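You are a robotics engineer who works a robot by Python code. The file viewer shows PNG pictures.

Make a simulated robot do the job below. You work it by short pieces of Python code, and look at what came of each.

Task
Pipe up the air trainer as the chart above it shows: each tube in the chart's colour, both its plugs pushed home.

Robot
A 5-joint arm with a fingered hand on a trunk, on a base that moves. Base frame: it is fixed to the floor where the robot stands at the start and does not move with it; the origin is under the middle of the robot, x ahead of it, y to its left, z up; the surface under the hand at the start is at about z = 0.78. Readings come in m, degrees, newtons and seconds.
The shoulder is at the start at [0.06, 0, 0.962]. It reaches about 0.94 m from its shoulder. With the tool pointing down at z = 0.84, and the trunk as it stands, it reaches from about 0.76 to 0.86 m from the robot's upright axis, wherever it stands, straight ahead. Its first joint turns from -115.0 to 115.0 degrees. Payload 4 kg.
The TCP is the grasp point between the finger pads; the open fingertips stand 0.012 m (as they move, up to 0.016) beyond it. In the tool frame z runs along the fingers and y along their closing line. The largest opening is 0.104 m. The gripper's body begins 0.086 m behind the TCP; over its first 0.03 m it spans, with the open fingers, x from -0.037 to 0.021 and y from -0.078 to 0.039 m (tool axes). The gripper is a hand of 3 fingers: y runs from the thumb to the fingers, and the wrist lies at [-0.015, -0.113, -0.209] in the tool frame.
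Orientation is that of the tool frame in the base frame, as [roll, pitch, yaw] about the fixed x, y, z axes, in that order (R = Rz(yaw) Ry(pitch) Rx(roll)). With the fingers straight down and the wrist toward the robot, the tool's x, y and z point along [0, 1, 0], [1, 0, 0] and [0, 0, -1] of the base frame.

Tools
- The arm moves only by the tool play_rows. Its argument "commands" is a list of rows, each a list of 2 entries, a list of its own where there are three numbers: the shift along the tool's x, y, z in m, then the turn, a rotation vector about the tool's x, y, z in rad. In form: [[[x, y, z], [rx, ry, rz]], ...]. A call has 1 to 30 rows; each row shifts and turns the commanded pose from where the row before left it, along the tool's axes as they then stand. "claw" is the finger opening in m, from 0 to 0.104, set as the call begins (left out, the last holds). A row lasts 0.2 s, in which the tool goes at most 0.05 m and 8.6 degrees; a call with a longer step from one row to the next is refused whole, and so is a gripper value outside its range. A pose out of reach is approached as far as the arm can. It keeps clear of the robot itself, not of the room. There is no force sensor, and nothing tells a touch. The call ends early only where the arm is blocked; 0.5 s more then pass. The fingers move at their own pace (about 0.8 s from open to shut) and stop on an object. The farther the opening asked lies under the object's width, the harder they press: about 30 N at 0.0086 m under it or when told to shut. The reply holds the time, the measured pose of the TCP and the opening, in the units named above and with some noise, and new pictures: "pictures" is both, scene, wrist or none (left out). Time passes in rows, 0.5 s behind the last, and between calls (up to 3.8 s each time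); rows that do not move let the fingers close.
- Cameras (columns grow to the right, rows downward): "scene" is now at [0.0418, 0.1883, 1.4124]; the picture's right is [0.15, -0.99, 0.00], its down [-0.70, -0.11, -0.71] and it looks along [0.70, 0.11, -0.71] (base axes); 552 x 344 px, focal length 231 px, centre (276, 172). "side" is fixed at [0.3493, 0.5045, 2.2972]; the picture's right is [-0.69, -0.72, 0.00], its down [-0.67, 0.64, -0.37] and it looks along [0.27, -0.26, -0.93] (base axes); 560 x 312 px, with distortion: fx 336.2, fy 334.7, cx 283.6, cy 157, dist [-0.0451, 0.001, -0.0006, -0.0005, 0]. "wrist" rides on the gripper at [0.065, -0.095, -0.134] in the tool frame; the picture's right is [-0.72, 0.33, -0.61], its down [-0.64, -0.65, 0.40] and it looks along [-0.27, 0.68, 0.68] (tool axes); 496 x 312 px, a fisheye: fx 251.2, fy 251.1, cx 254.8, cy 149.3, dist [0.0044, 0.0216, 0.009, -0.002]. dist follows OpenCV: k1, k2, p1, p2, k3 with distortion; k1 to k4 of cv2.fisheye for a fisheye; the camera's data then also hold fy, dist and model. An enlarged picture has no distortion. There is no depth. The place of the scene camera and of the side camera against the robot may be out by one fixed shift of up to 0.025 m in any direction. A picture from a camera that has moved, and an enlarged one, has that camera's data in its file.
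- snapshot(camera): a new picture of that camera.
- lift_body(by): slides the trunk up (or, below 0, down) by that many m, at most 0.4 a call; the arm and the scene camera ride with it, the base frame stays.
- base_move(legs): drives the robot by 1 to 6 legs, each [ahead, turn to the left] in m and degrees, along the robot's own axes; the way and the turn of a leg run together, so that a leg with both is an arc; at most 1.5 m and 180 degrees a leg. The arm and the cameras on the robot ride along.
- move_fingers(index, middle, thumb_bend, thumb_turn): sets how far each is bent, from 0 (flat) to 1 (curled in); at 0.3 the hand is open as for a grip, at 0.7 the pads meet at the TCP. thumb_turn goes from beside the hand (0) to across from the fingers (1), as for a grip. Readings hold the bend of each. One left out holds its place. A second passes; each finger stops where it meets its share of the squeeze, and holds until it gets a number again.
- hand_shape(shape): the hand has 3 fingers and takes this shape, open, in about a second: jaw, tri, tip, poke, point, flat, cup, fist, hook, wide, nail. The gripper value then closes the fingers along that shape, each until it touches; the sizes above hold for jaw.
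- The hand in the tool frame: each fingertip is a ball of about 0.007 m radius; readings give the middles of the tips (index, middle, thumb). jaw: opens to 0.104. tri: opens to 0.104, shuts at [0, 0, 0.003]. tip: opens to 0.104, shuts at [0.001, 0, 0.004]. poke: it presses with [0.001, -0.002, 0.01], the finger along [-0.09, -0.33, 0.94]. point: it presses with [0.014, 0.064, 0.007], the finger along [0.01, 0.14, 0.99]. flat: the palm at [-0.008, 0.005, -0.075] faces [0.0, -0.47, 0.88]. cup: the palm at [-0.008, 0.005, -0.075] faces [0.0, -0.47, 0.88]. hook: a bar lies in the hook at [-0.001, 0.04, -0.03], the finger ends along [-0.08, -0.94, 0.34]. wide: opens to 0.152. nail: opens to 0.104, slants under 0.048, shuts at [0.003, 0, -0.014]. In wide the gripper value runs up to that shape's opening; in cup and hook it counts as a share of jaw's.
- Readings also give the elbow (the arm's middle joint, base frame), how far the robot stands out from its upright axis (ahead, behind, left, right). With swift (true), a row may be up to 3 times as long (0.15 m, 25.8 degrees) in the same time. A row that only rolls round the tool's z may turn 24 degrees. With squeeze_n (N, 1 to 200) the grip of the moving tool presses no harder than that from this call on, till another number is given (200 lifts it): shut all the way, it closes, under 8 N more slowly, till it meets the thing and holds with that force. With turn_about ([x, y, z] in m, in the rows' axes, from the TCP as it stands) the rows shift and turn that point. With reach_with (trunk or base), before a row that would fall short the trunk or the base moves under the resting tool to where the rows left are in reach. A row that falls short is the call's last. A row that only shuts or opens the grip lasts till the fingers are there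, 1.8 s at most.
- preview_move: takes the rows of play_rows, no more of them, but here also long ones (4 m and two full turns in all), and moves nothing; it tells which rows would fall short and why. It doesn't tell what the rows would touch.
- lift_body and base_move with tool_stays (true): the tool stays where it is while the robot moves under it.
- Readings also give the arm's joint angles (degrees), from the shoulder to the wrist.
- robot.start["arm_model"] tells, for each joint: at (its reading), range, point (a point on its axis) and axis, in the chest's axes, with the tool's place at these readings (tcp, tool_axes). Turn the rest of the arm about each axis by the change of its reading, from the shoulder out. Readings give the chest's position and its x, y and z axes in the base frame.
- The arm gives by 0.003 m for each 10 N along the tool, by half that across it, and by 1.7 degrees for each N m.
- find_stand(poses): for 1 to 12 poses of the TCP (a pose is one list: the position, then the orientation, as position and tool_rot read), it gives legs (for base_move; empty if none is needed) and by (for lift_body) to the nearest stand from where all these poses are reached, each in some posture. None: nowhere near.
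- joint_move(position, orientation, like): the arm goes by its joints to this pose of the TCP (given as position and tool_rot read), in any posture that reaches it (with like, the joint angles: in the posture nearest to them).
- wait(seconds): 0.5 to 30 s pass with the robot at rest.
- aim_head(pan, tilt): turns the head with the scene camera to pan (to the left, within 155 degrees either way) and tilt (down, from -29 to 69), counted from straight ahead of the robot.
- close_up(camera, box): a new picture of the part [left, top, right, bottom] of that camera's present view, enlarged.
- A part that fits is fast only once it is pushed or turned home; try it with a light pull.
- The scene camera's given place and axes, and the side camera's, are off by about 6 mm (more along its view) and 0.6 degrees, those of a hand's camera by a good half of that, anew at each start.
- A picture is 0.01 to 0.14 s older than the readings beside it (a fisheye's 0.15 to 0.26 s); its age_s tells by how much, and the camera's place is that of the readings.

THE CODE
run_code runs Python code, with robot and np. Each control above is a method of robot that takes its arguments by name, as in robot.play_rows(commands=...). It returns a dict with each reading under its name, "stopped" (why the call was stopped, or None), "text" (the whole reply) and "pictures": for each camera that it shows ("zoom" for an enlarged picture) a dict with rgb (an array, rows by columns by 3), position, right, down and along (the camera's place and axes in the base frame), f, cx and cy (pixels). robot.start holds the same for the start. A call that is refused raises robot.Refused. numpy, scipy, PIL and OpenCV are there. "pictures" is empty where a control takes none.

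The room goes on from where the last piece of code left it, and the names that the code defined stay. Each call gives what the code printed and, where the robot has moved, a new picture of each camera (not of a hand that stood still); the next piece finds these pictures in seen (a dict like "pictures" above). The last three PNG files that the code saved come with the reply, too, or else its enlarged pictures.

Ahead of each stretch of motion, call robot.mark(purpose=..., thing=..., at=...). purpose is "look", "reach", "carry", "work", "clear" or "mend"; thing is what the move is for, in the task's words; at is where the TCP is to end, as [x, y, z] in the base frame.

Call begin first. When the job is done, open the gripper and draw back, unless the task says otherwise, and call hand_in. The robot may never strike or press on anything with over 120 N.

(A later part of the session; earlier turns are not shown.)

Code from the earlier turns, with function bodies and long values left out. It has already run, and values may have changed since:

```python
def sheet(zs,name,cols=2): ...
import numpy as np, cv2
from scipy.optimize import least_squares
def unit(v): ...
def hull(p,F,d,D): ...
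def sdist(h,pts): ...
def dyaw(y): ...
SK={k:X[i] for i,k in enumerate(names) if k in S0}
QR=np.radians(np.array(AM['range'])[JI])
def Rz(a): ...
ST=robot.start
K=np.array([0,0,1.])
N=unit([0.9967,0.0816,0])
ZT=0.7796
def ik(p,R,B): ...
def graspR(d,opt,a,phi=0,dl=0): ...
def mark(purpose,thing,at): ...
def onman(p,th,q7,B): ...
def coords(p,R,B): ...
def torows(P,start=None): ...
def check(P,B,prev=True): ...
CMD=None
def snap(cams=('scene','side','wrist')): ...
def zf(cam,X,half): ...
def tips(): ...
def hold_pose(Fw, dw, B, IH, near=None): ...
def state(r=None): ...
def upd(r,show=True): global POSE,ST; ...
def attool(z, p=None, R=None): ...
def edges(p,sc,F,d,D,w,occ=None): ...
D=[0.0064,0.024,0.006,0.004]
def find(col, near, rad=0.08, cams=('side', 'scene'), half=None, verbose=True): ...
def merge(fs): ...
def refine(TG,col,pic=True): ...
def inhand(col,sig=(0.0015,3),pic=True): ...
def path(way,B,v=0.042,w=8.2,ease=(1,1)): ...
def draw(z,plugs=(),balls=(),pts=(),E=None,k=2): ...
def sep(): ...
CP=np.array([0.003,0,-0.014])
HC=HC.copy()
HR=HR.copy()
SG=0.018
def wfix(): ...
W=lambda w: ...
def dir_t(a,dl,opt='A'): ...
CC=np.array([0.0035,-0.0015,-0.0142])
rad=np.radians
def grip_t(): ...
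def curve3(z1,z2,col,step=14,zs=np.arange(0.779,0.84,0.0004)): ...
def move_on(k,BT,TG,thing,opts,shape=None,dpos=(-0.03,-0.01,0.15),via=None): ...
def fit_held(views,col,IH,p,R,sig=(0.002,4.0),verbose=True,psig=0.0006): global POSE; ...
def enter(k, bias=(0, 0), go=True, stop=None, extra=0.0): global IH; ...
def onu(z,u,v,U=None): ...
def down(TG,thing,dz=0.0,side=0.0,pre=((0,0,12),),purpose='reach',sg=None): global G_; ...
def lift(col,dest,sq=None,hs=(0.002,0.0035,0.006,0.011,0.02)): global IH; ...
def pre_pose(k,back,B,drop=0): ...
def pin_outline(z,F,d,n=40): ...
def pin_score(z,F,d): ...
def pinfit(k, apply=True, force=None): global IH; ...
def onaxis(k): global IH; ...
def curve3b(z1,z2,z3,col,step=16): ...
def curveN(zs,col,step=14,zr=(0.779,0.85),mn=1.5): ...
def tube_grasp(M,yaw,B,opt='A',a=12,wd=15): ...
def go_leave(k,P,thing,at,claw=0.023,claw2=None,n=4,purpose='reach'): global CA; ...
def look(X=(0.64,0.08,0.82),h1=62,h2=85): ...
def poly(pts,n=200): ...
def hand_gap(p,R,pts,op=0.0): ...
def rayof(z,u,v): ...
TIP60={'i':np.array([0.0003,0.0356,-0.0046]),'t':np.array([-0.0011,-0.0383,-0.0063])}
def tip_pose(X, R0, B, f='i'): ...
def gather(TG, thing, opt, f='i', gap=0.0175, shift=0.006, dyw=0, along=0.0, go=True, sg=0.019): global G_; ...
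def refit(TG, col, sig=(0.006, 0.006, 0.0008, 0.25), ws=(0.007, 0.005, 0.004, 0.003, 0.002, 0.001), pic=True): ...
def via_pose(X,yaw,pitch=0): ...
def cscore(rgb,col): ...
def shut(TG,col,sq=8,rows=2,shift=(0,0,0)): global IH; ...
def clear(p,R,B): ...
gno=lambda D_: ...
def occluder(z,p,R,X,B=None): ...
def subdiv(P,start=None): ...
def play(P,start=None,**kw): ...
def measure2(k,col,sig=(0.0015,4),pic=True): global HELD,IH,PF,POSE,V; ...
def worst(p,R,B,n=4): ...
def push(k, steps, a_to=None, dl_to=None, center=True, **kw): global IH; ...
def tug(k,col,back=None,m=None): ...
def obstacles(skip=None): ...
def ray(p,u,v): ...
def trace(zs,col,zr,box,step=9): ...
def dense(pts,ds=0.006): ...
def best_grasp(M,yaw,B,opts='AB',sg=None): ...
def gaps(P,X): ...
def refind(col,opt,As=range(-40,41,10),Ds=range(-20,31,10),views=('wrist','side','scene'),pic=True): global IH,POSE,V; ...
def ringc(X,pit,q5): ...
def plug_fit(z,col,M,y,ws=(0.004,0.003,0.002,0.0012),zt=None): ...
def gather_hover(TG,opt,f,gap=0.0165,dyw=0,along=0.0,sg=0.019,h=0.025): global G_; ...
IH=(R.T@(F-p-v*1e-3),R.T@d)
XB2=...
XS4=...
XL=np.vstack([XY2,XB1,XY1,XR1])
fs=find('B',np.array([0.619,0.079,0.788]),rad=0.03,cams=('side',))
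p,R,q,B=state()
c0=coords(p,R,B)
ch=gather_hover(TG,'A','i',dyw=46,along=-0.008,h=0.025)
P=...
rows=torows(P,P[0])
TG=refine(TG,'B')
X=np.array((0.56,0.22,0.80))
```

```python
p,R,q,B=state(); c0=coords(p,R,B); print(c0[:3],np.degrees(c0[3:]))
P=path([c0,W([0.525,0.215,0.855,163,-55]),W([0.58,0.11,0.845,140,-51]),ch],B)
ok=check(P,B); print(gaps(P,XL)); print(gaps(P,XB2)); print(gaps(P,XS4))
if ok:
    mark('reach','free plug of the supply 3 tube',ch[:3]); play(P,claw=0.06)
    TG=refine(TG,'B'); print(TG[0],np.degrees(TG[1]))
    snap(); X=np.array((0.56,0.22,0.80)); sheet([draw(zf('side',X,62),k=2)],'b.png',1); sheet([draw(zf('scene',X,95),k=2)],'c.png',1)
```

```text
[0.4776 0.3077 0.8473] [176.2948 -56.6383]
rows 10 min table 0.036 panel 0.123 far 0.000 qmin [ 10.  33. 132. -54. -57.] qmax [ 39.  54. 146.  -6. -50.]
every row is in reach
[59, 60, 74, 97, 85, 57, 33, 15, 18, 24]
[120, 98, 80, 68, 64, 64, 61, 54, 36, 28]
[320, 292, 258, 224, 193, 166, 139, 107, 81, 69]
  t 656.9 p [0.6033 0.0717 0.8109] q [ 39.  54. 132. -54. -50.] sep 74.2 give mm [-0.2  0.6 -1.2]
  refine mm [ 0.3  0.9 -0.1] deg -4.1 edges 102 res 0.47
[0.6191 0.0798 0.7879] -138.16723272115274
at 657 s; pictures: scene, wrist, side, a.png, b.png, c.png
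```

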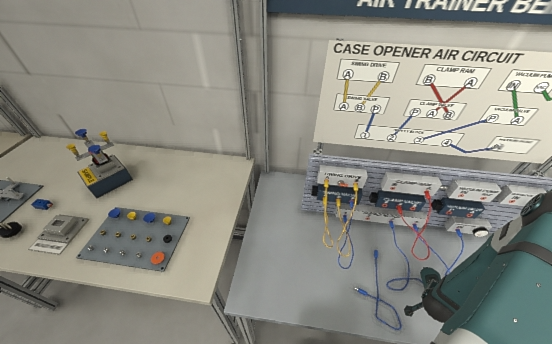

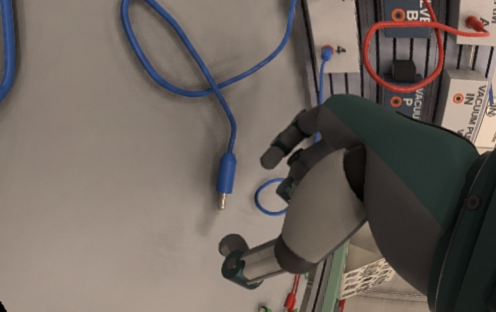

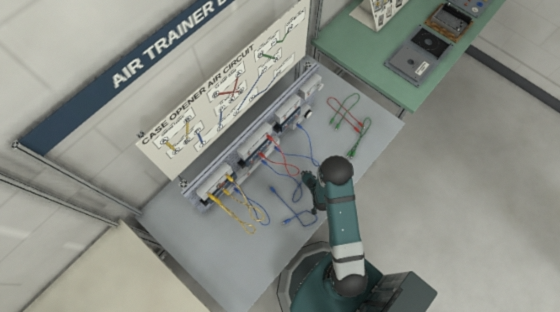

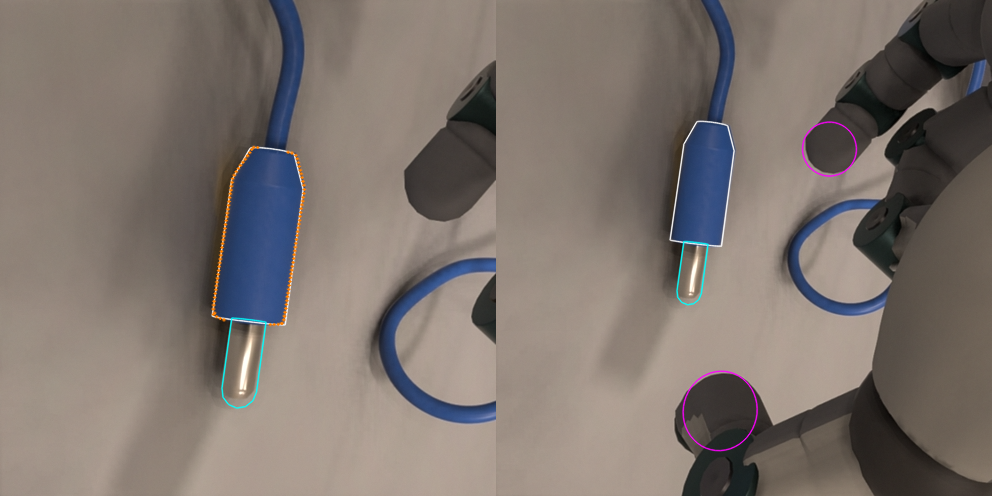

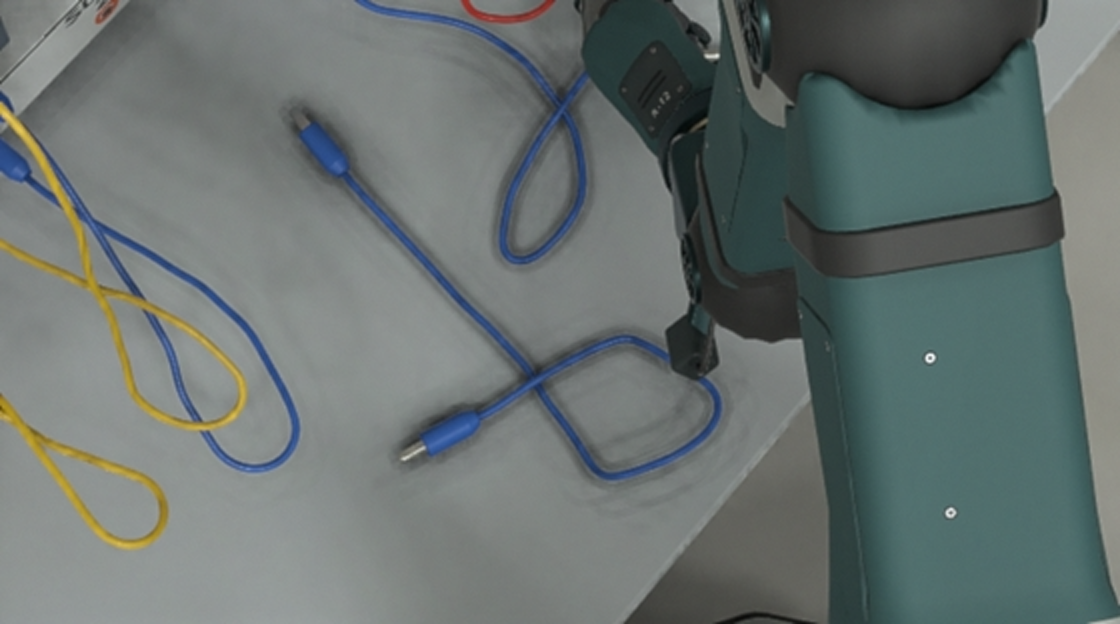

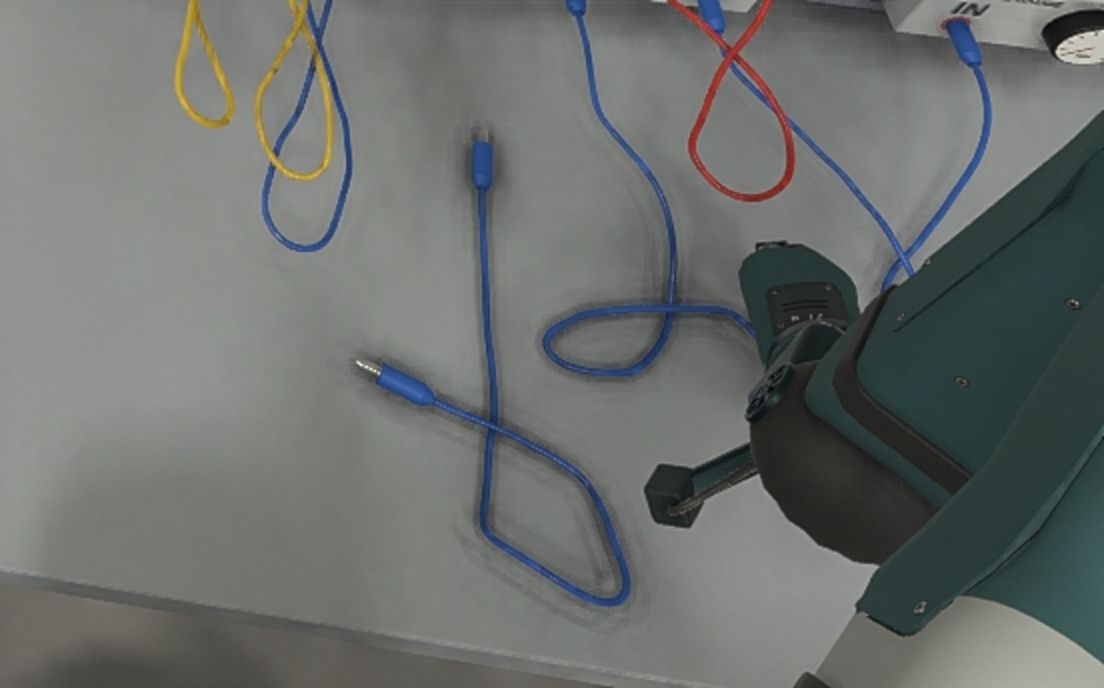

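```python
T2=gather(TG,'free plug of the supply 3 tube','A',f='i',gap=0.0168,shift=0.011,dyw=48,along=-0.007)
upd(robot.wait(seconds=0.5),show=False); print(T2[0],np.degrees(T2[1]))
TG=refit(T2,'B',sig=(0.008,0.008,0.0008,0.4)); print(TG[0],np.degrees(TG[1]))
```

```text
grasp A [32.9  0.4  4. ] other tip z 0.7936 X0 [0.6385 0.0747 0.7899]
rows 5 min table 0.004 panel 0.123 far 0.000 qmin [ 39.  56. 129. -58. -50.] qmax [ 39.  60. 131. -55. -50.]
every row is in reach
  t 657.8 p [0.6035 0.0696 0.7867] q [ 39.  59. 129. -56. -50.] sep 74.2 give mm [ 0.4 -0.3 -0.4]
  t 658.7 p [0.5964 0.0727 0.7805] q [ 39.  60. 130. -58. -50.] sep 41.0 give mm [ 0.6 -0.4  0.7]
[0.6028 0.0728 0.7879] -90.16723272115273
  refit mm [ 0.8 14.3 -0.1] yaw -150.4 edges 74 res 0.58 tips in plug frame [[-6.7, 6.9, 2.4], [26.3, -8.6, 3.8]]
[0.6037 0.0871 0.7878] -150.4136958672853
at 659 s; pictures: scene, wrist, side, a.png
```

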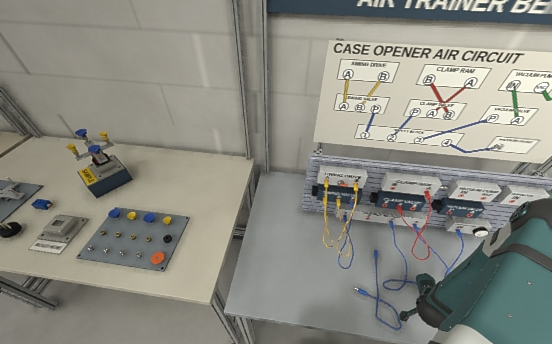

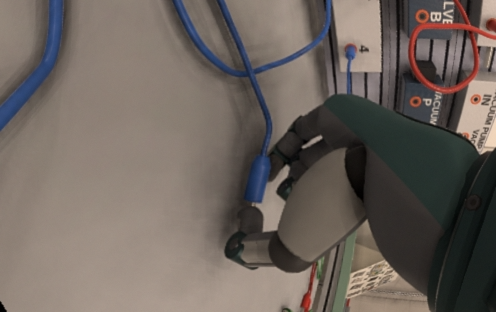

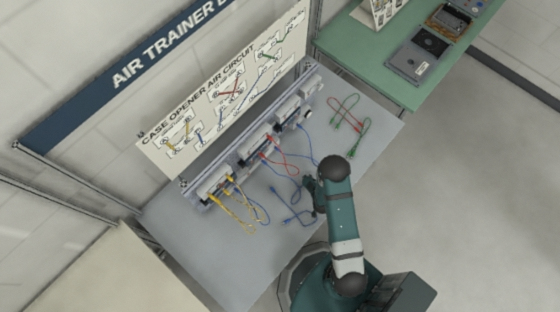

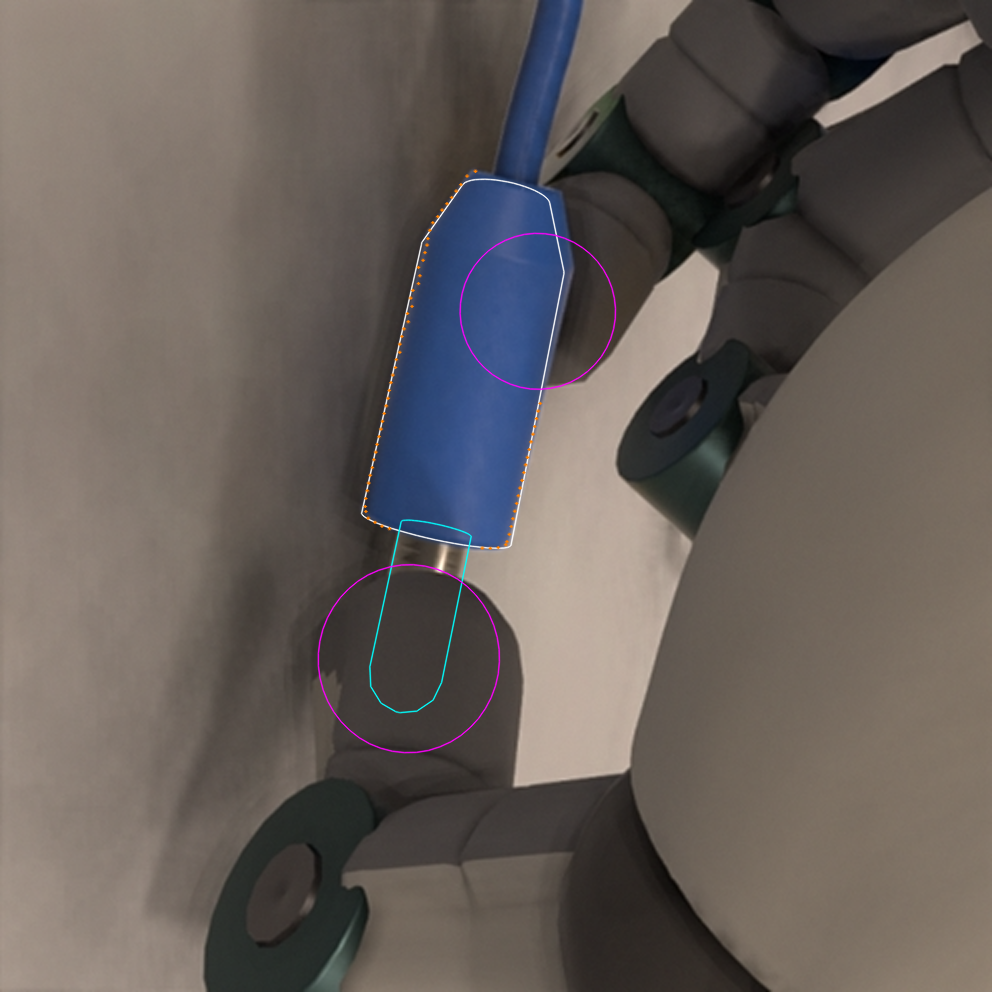

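```python
T=tips(); print(T.round(4),ZT)
for y0 in(-135,-145):
    T3=refit((np.array([0.6035,0.085,0.7879]),rad(y0)),'B',sig=(0.004,0.004,0.002,0.15),ws=(0.004,0.003,0.002,0.001)); print(T3[0],np.degrees(T3[1]))
snap(); X=np.array((0.60,0.09,0.79)); sheet([draw(zf('side',X,24),k=1),draw(zf('scene',X,36),k=1)],'b.png',2)
```

```text
[[0.6129 0.0844 0.7902]
 [0.5923 0.093  0.8253]
 [0.5765 0.0816 0.7916]] 0.781978346950323
  refit mm [-0.2  3.5  0.7] yaw -151.9 edges 101 res 0.62 tips in plug frame [[-6.5, 8.1, 1.6], [26.9, -6.6, 3.0]]
[0.6033 0.0885 0.7886] -151.89136857439433
  refit mm [1.9 3.1 0.2] yaw -154.0 edges 94 res 0.62 tips in plug frame [[-5.1, 6.6, 2.1], [28.8, -6.8, 3.5]]
[0.6054 0.0881 0.7881] -154.0480590852247
at 659 s; pictures: a.png, b.png
```

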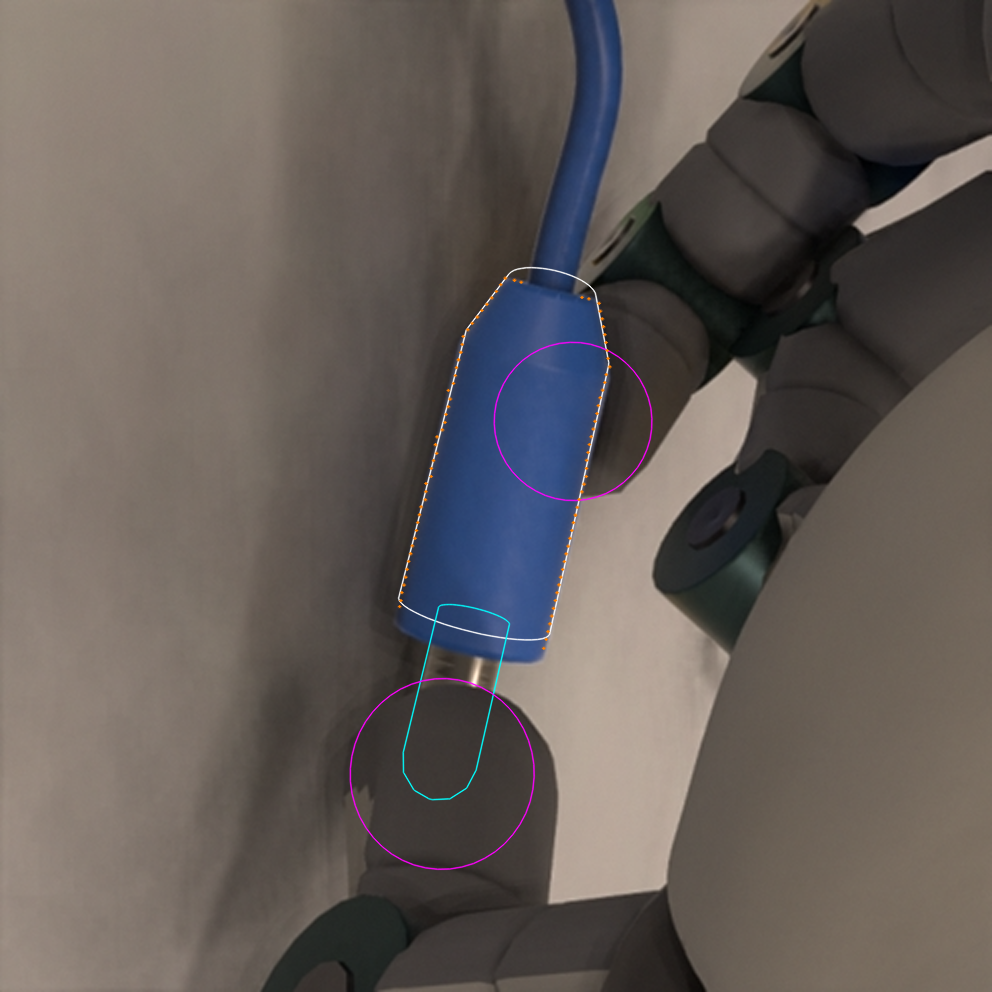

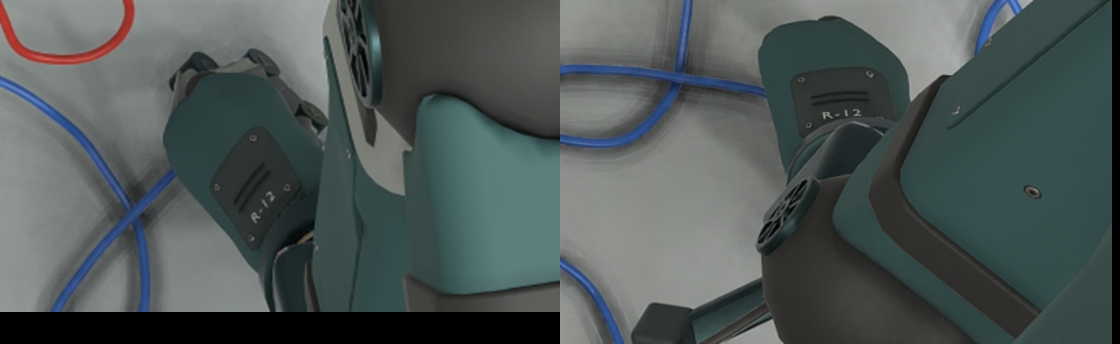

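```python
def freefit(M,y,col,pit=0,sig=(0.006,0.006,0.006,0.3,0.3),ws=(0.005,0.004,0.003,0.002,0.001),occ=False,half=60,pic=True):
    z=attool(zf('wrist',M,half)); sc=cscore(z['rgb'],col); p,R,q,B=state(); x=np.zeros(5)
    def mk(x): d=dyaw(y+x[3])*np.cos(pit+x[4])+K*np.sin(pit+x[4]); return M+x[:3]+d*.015,d
    s_=z['f']/((M-z['position'])@z['along'])
    for w in ws:
        E=edges(z,sc,*mk(x),D,w*s_,occluder(z,p,R,M) if occ else None)
        def f(x):
            e=sdist(hull(z,*mk(x),D),E)+0.3; return np.r_[x/sig,np.sign(e)*np.sqrt(np.log1p(e*e))*0.4]
        x=least_squares(f,x,x_scale=[.001]*3+[.02]*2).x
    F,d=mk(x); T=tips(); s=unit(np.cross(K,d)); Fr=np.stack([d,s,np.cross(d,s)],1); M2=M+x[:3]
    print('  free',M2.round(4),'yaw %.1f pitch %.1f'%(np.degrees(y+x[3]),np.degrees(pit+x[4])),'edges',len(E),'res %.2f'%np.median(abs(sdist(hull(z,F,d,D),E))),'tips',((T[[0,2]]-M2)@Fr*1000).round(1).tolist())
    if pic: sheet([draw(z,plugs=[(F,d)],E=E,balls=[(T[0],.007),(T[2],.007)],k=2)],'a.png',1)
    return M2,y+x[3],pit+x[4]
r_=freefit(np.array([0.6033,0.0885,0.7886]),rad(-150),'B')
r_=freefit(r_[0],r_[1],'B',r_[2])
```

```text
free [0.6018 0.0897 0.7896] yaw -132.4 pitch -9.8 edges 102 res 0.55 tips [[-3.6, 11.8, -0.0], [22.4, -13.2, 5.9]]
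  free [0.6018 0.0897 0.7896] yaw -129.4 pitch -11.0 edges 101 res 0.55 tips [[-3.0, 11.9, 0.0], [21.5, -14.4, 6.3]]
at 659 s; pictures: a.png
```

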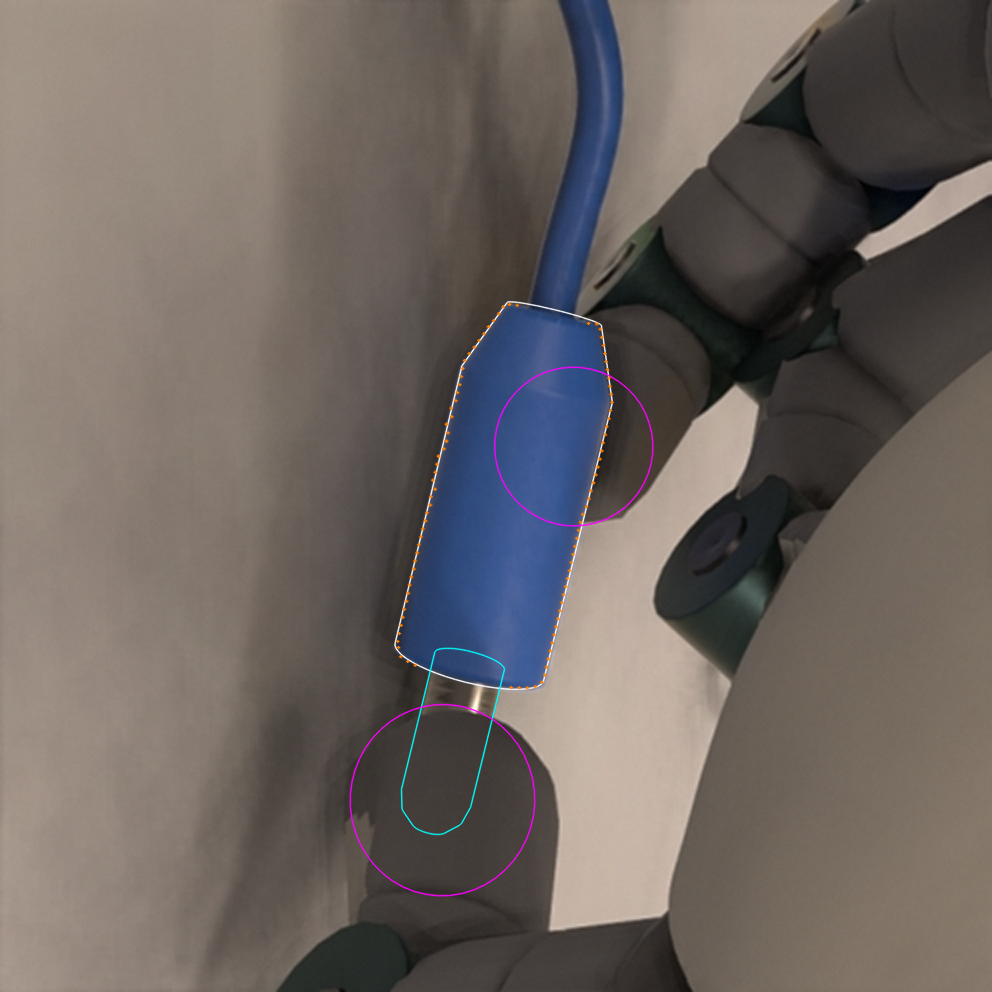

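```python
p,R,q,B=state(); M,y,_=r_; d=dyaw(y); T=tips(); c0=coords(*CMD,B)
t1=T[2]-d*0.011; piv=M-d*0.017; piv[2]=t1[2]
way=[t1]+[piv+Rz(rad(a))@(t1-piv) for a in(12,24,36,47)]
P=[]
for t in way:
    x=c0[:3]+(t-T[2])-K*0.0005; P.append((x,onman(x,c0[3],c0[4],B)))
print([t.round(4) for t in way],gaps(P,XL),gaps(P,XS4))
if check(P,B):
    mark('reach','free plug of the supply 3 tube',P[-1][0]); play(P,start=(c0[:3],onman(c0[:3],c0[3],c0[4],B)))
    snap(); M2=piv+Rz(rad(38))@(M-piv); M2[2]=0.7885
    r2=freefit(M2,y+rad(38),'B',rad(-4),ws=(0.007,0.005,0.004,0.003,0.002,0.001)); r2=freefit(r2[0],r2[1],'B',r2[2])
```

```text
[array([0.5835, 0.0901, 0.7916]), array([0.5868, 0.0843, 0.7916]), array([0.5912, 0.0794, 0.7916]), array([0.5965, 0.0754, 0.7916]), array([0.602 , 0.0729, 0.7916])] [25, 26, 24, 20, 16] [69, 64, 59, 53, 47]
rows 5 min table 0.003 panel 0.108 far 0.000 qmin [ 38.  60. 125. -58. -50.] qmax [ 38.  60. 129. -54. -50.]
every row is in reach
  t 660.8 p [0.6218 0.0641 0.7803] q [ 38.  60. 126. -53. -50.] sep 38.5 give mm [ 0.4 -0.2  1. ]
  free [0.6196 0.0889 0.7908] yaw -109.7 pitch -14.8 edges 112 res 0.36 tips [[6.5, 23.9, -0.3], [19.6, -11.7, 6.3]]
  free [0.6197 0.0888 0.7907] yaw -110.6 pitch -14.5 edges 112 res 0.33 tips [[6.1, 23.8, -0.4], [19.7, -11.6, 6.2]]
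at 661 s; pictures: scene, wrist, side, a.png
```

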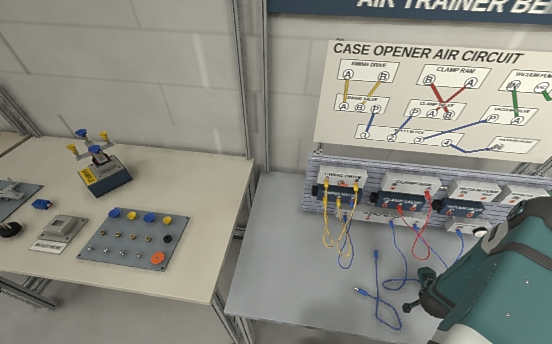

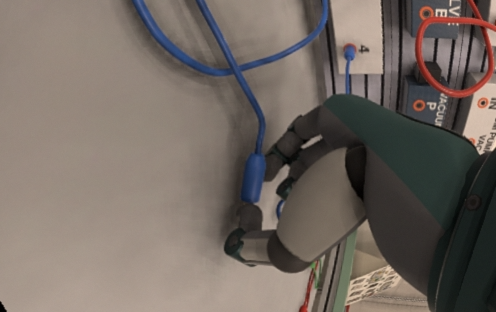

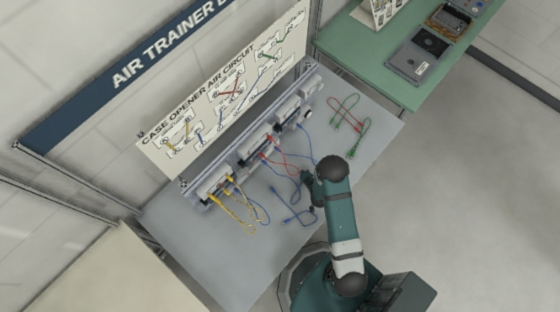

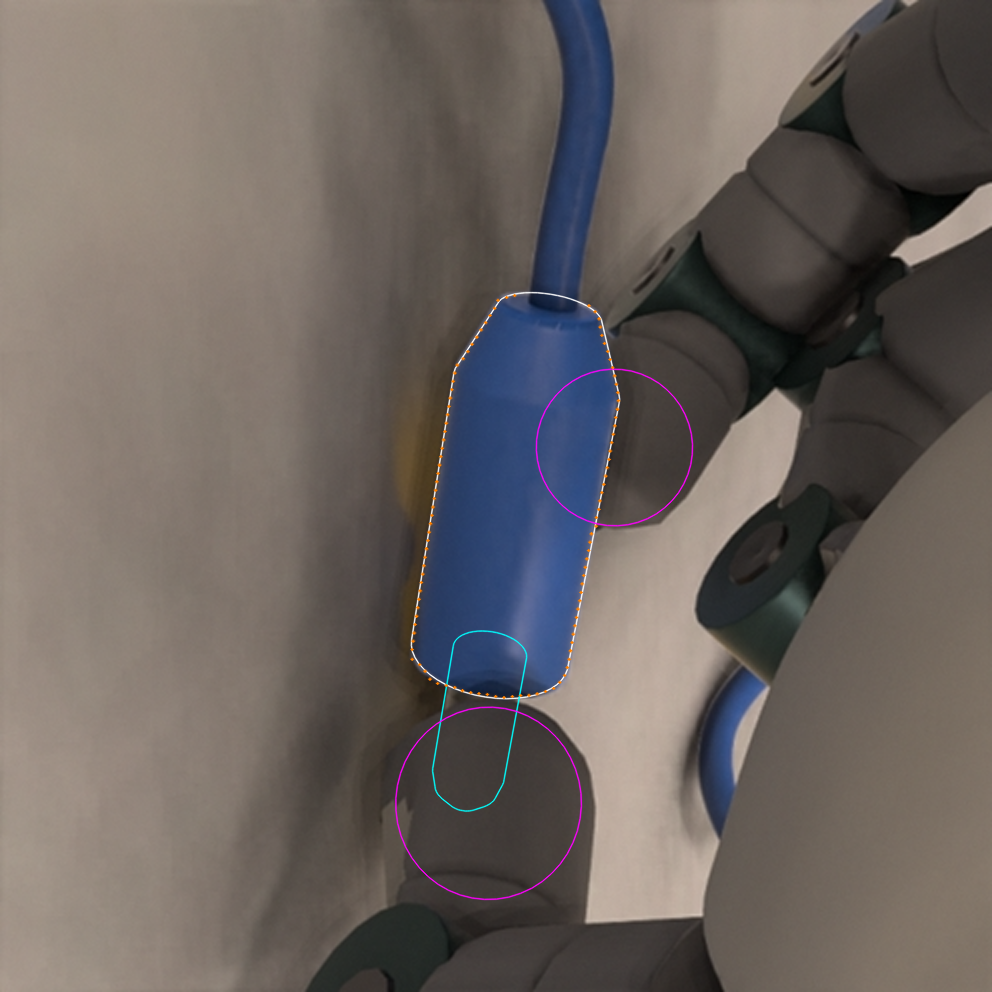

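```python
def grasp3(M,d,B,opt='A',sg=0.018,a0=34,wa=5,wd=7,wp=1.5,phi=0):
    def mk(x): R=graspR(d,opt,*np.radians(x)); return M-d*(sg-0.015)-R@CP,R
    def f(x):
        q,e,far=ik(*mk(x),B); return [np.degrees(e)*20,(x[0]-a0)/wa,(x[1]-phi)/wp,x[2]/wd]
    s=least_squares(f,[a0,0,0],max_nfev=25); p,R=mk(s.x); q,e,far=ik(p,R,B); return (2*s.cost,opt,s.x,p,R,q)
M,y,pt=r2; d3=dyaw(y)*np.cos(pt)+K*np.sin(pt); p,R,q,B=state(); tp=np.array(ST['fingertips'])
for a0,wa in((34,5),(32,3),(30,3)):
    g=grasp3(M,d3,B,a0=a0,wa=wa); print(g[2].round(1),g[3].round(4),np.degrees(g[5]).round(0),(g[3]+tp[[0,2]]@g[4].T).round(4).tolist(),hand_gap(g[3],g[4],XL),np.round(clear(g[3],g[4],B)[:2],4))
print(tp)
```

```text
[30.4  0.   6.1] [0.6193 0.0849 0.7789] [ 38.  57. 125. -43. -25.] [[0.6387, 0.0863, 0.7909], [0.6016, 0.0964, 0.7923]] (np.float64(0.011114031449040183), 4) [0.0053 0.1075]
[30.6  0.   6.4] [0.6194 0.0849 0.7789] [ 38.  57. 125. -44. -25.] [[0.6387, 0.0864, 0.7909], [0.6016, 0.0963, 0.7923]] (np.float64(0.010893047711072253), 4) [0.0053 0.1074]
[29.   0.   4.5] [0.6192 0.0853 0.7787] [ 38.  56. 125. -42. -23.] [[0.6385, 0.0859, 0.7908], [0.6017, 0.0969, 0.7925]] (np.float64(0.012485082517356572), 4) [0.0056 0.108 ]
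[[ 0.0028  0.0187 -0.0128]
 [-0.0096 -0.0038 -0.0471]
 [ 0.0025 -0.0197 -0.0153]]
at 661 s; pictures: none, as the robot has not moved
```

```python
G_=grasp3(M-K*0.0007,d3,B,a0=31,wa=3,sg=0.0175); c0=coords(p,R,B); cg=coords(G_[3],G_[4],B); s_=np.cross(K,dyaw(y))
P=path([c0,(c0+cg)/2+np.r_[-s_*0.002,0,0],cg],B,v=0.012,w=7)
if check(P,B):
    mark('reach','free plug of the supply 3 tube',G_[3]); play(P); snap()
    r3=freefit(M,y,'B',pt); r3=freefit(r3[0],r3[1],'B',r3[2])
```

```text
rows 6 min table 0.005 panel 0.108 far 0.000 qmin [ 38.  57. 125. -52. -48.] qmax [ 38.  59. 126. -43. -24.]
every row is in reach
  t 662.3 p [0.6193 0.0845 0.7777] q [ 38.  57. 125. -43. -24.] sep 38.5 give mm [ 0.2 -0.1 -0.3]
  free [0.6203 0.0902 0.7893] yaw -117.3 pitch -10.5 edges 91 res 0.26 tips [[-4.3, 18.4, -0.3], [3.0, -19.3, 2.5]]
  free [0.6205 0.0899 0.789 ] yaw -117.6 pitch -10.3 edges 91 res 0.28 tips [[-4.7, 18.1, -0.0], [2.8, -19.6, 2.7]]
at 662 s; pictures: scene, wrist, side, a.png
```

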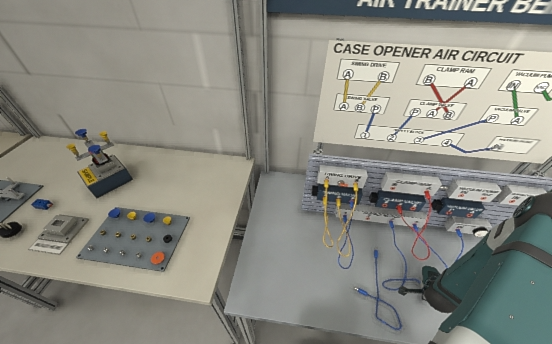

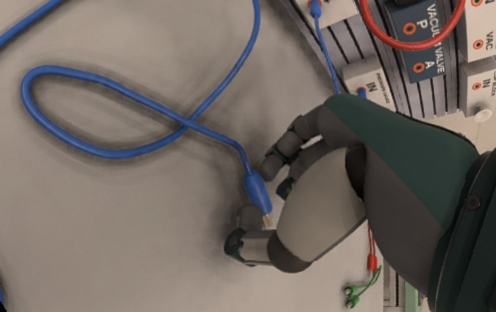

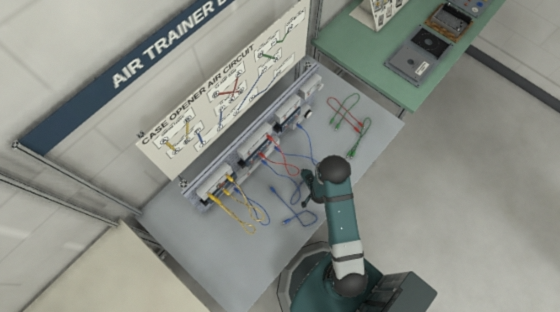

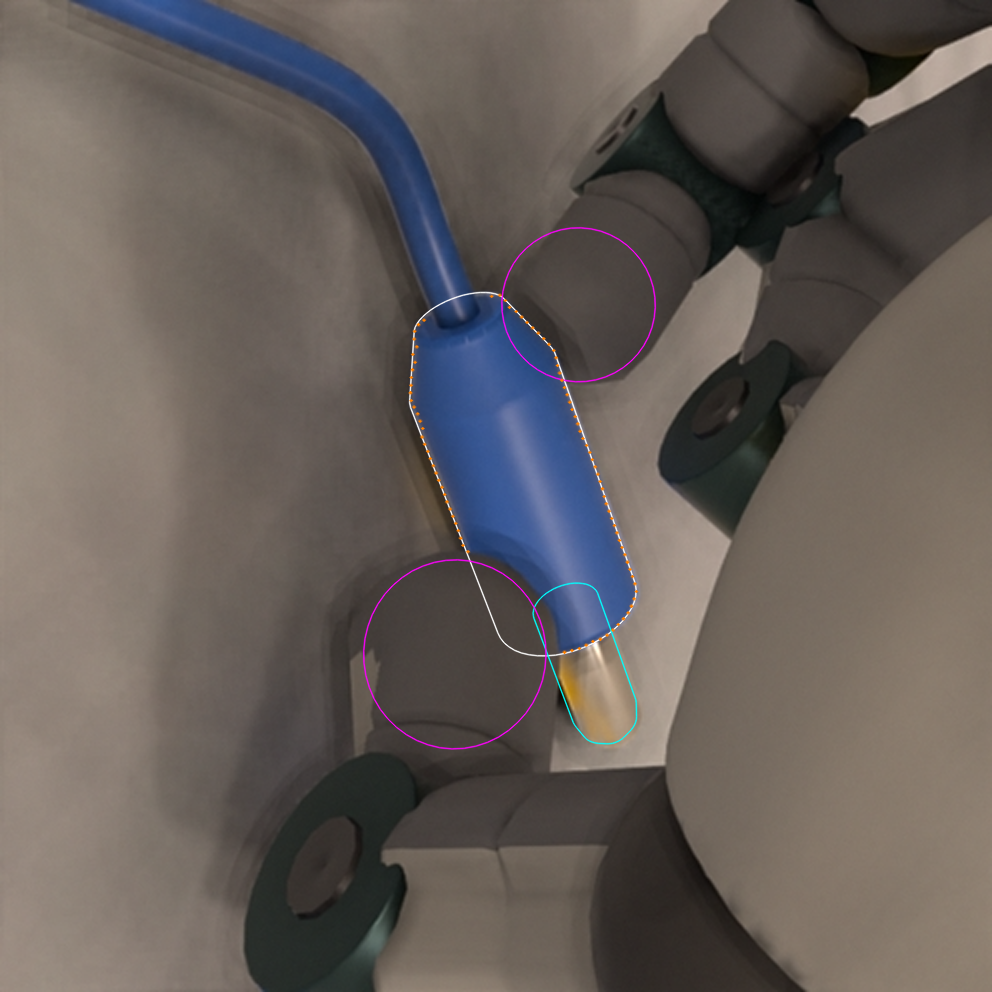

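```python
def shut3(r,col,sq=12,rows=2,shift=(0,0,0)):
    global IH
    M,y,pt=r; d=dyaw(y)*np.cos(pt)+K*np.sin(pt); st=CMD; v=(dyaw(y)*shift[0]+np.cross(K,dyaw(y))*shift[1]+K*shift[2])*1e-3
    play([(st[0]+v,st[1])]*rows,start=st,claw=0.0,squeeze_n=sq)
    p,R,q,B=state(); tp=np.array(ST['fingertips']); dt=R.T@d; dt[1]*=0.4; dt=unit(dt); ih=(R.T@(M-p)+dt*.015,dt); mid=(tp[0]+tp[2])/2
    c=ih[0]+ih[1]*((mid-ih[0])@ih[1]); IH=(ih[0]+np.array([0,mid[1]-c[1],0]),ih[1]); wfix(); print('  sep %.1f'%sep(),tp[[0,2]].tolist())
    IH=inhand(col,sig=(0.002,7))
shut3(r3,'B',sq=12,shift=(-1.8,0.3,-1.0))
```

```text
t 663.9 p [0.6202 0.0869 0.7767] q [ 38.  57. 125. -44. -24.] sep 22.6 give mm [ 0.1  0.8 -0.2]
  sep 22.6 [[0.0043, 0.0096, -0.0139], [0.0032, -0.0129, -0.0157]]
  fit: moved mm [ 1.1 -0.4  0.1] turned 1.9 pose [-2.5  1.  -0.7] edges [('wrist', 73, 5, 0.29), ('side', 0, 10, 0), ('scene', 0, 0, 0)] tip sd [0.7 1.2 1.2]
  a 24.2 delta -3.9 sg 18.7 off [ 0.3 -0.5  0.7]
at 664 s; pictures: scene, wrist, side, a.png
```

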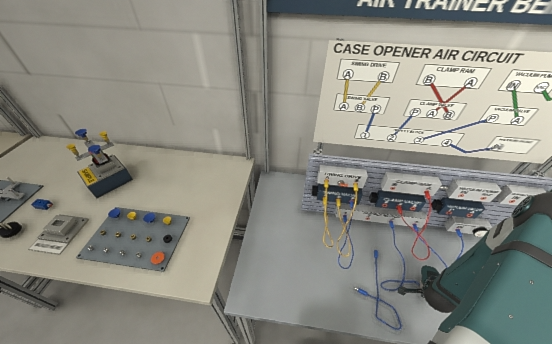

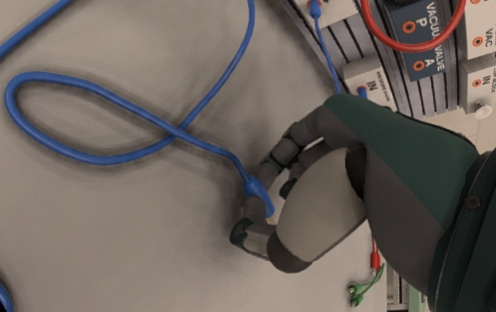

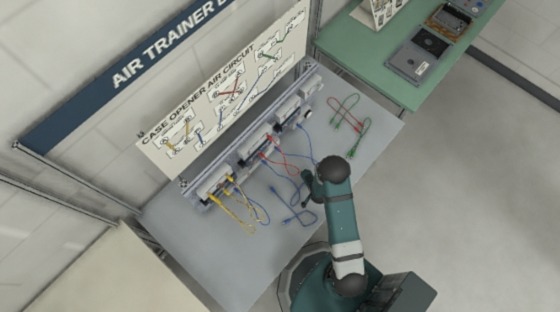

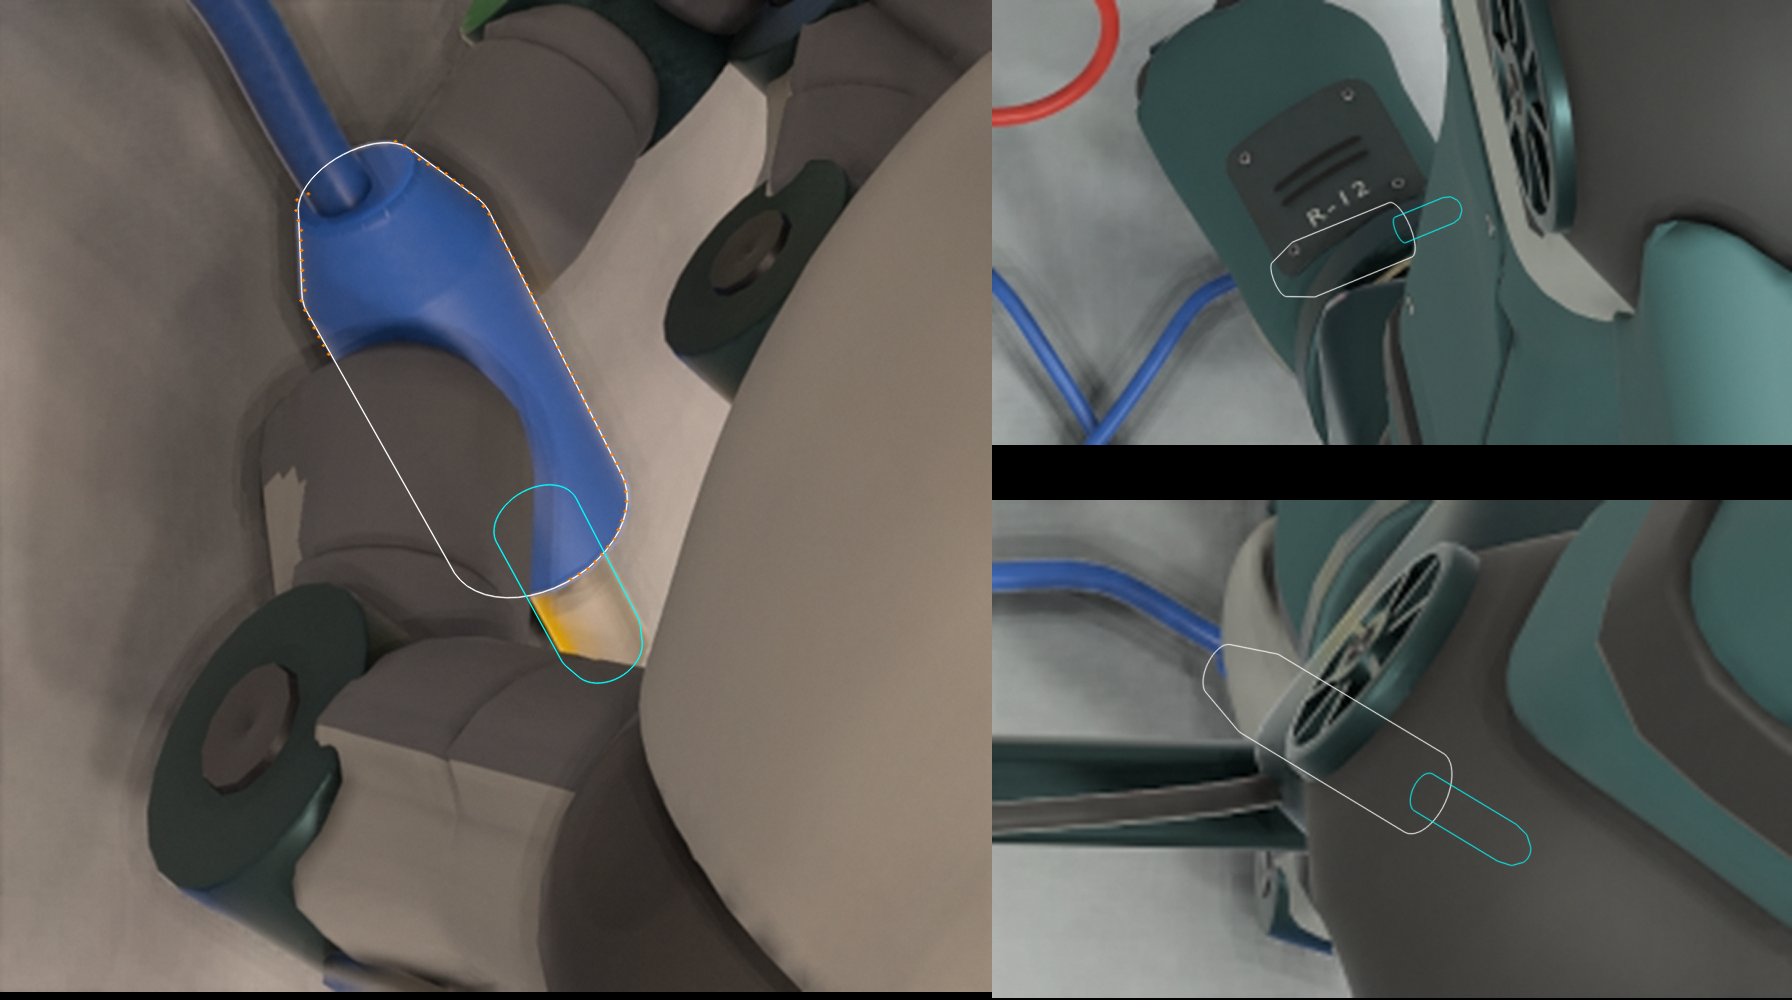

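```python
k='VVP'
if lift('B',k,sq=16):
    p,R,q,B=state(); g,sg=grip_t()
    for a in(8,12,16,20,24,30):
        n=dir_t(a,-3,'A'); o=[]
        for back in(0.026,0.0):
            pp=hold_pose(SK[k]-N*(back+sg),N,B,(g,n)); c=clear(*pp,B); o+=[round(c[1]*1000,1),round(hand_gap(*pp,XL)[0]*1000),np.degrees(c[2]).round(0)]
        print(a,o)
```

```text
t 665.4 p [0.6206 0.087  0.796 ] q [ 38.  54. 127. -42. -24.] sep 23.1 give mm [ 0.5  0.9 -1. ]
  fit: moved mm [-0.3 -0.2  0. ] turned 3.7 pose [-3.1  1.  -0.8] edges [('wrist', 75, 2, 0.41), ('side', 0, 14, 0), ('scene', 1, 1, 0.49)] tip sd [0.6 1.2 1.2]
  a 20.8 delta -2.3 sg 18.4 off [ 0.2 -0.4  0.4]
8 [np.float64(7.3), 42, array([  31.,   58.,   67.,   50., -129.]), np.float64(-18.7), 42, array([  30.,   63.,   58.,   54., -128.])]
12 [np.float64(16.1), 40, array([  31.,   56.,   72.,   43., -132.]), np.float64(-9.9), 38, array([  30.,   60.,   64.,   47., -130.])]
16 [np.float64(24.8), 39, array([  31.,   54.,   77.,   36., -134.]), np.float64(-1.2), 35, array([  30.,   57.,   70.,   40., -133.])]
20 [np.float64(27.1), 38, array([  31.,   52.,   82.,   30., -138.]), np.float64(1.1), 34, array([  30.,   55.,   75.,   34., -136.])]
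24 [np.float64(28.6), 37, array([  31.,   50.,   86.,   24., -141.]), np.float64(2.6), 33, array([  30.,   53.,   79.,   27., -139.])]
30 [np.float64(31.0), 36, array([  31.,   49.,   91.,   14., -146.]), np.float64(5.0), 32, array([  30.,   52.,   85.,   18., -145.])]
at 665 s; pictures: scene, wrist, side, a.png, b.png
```

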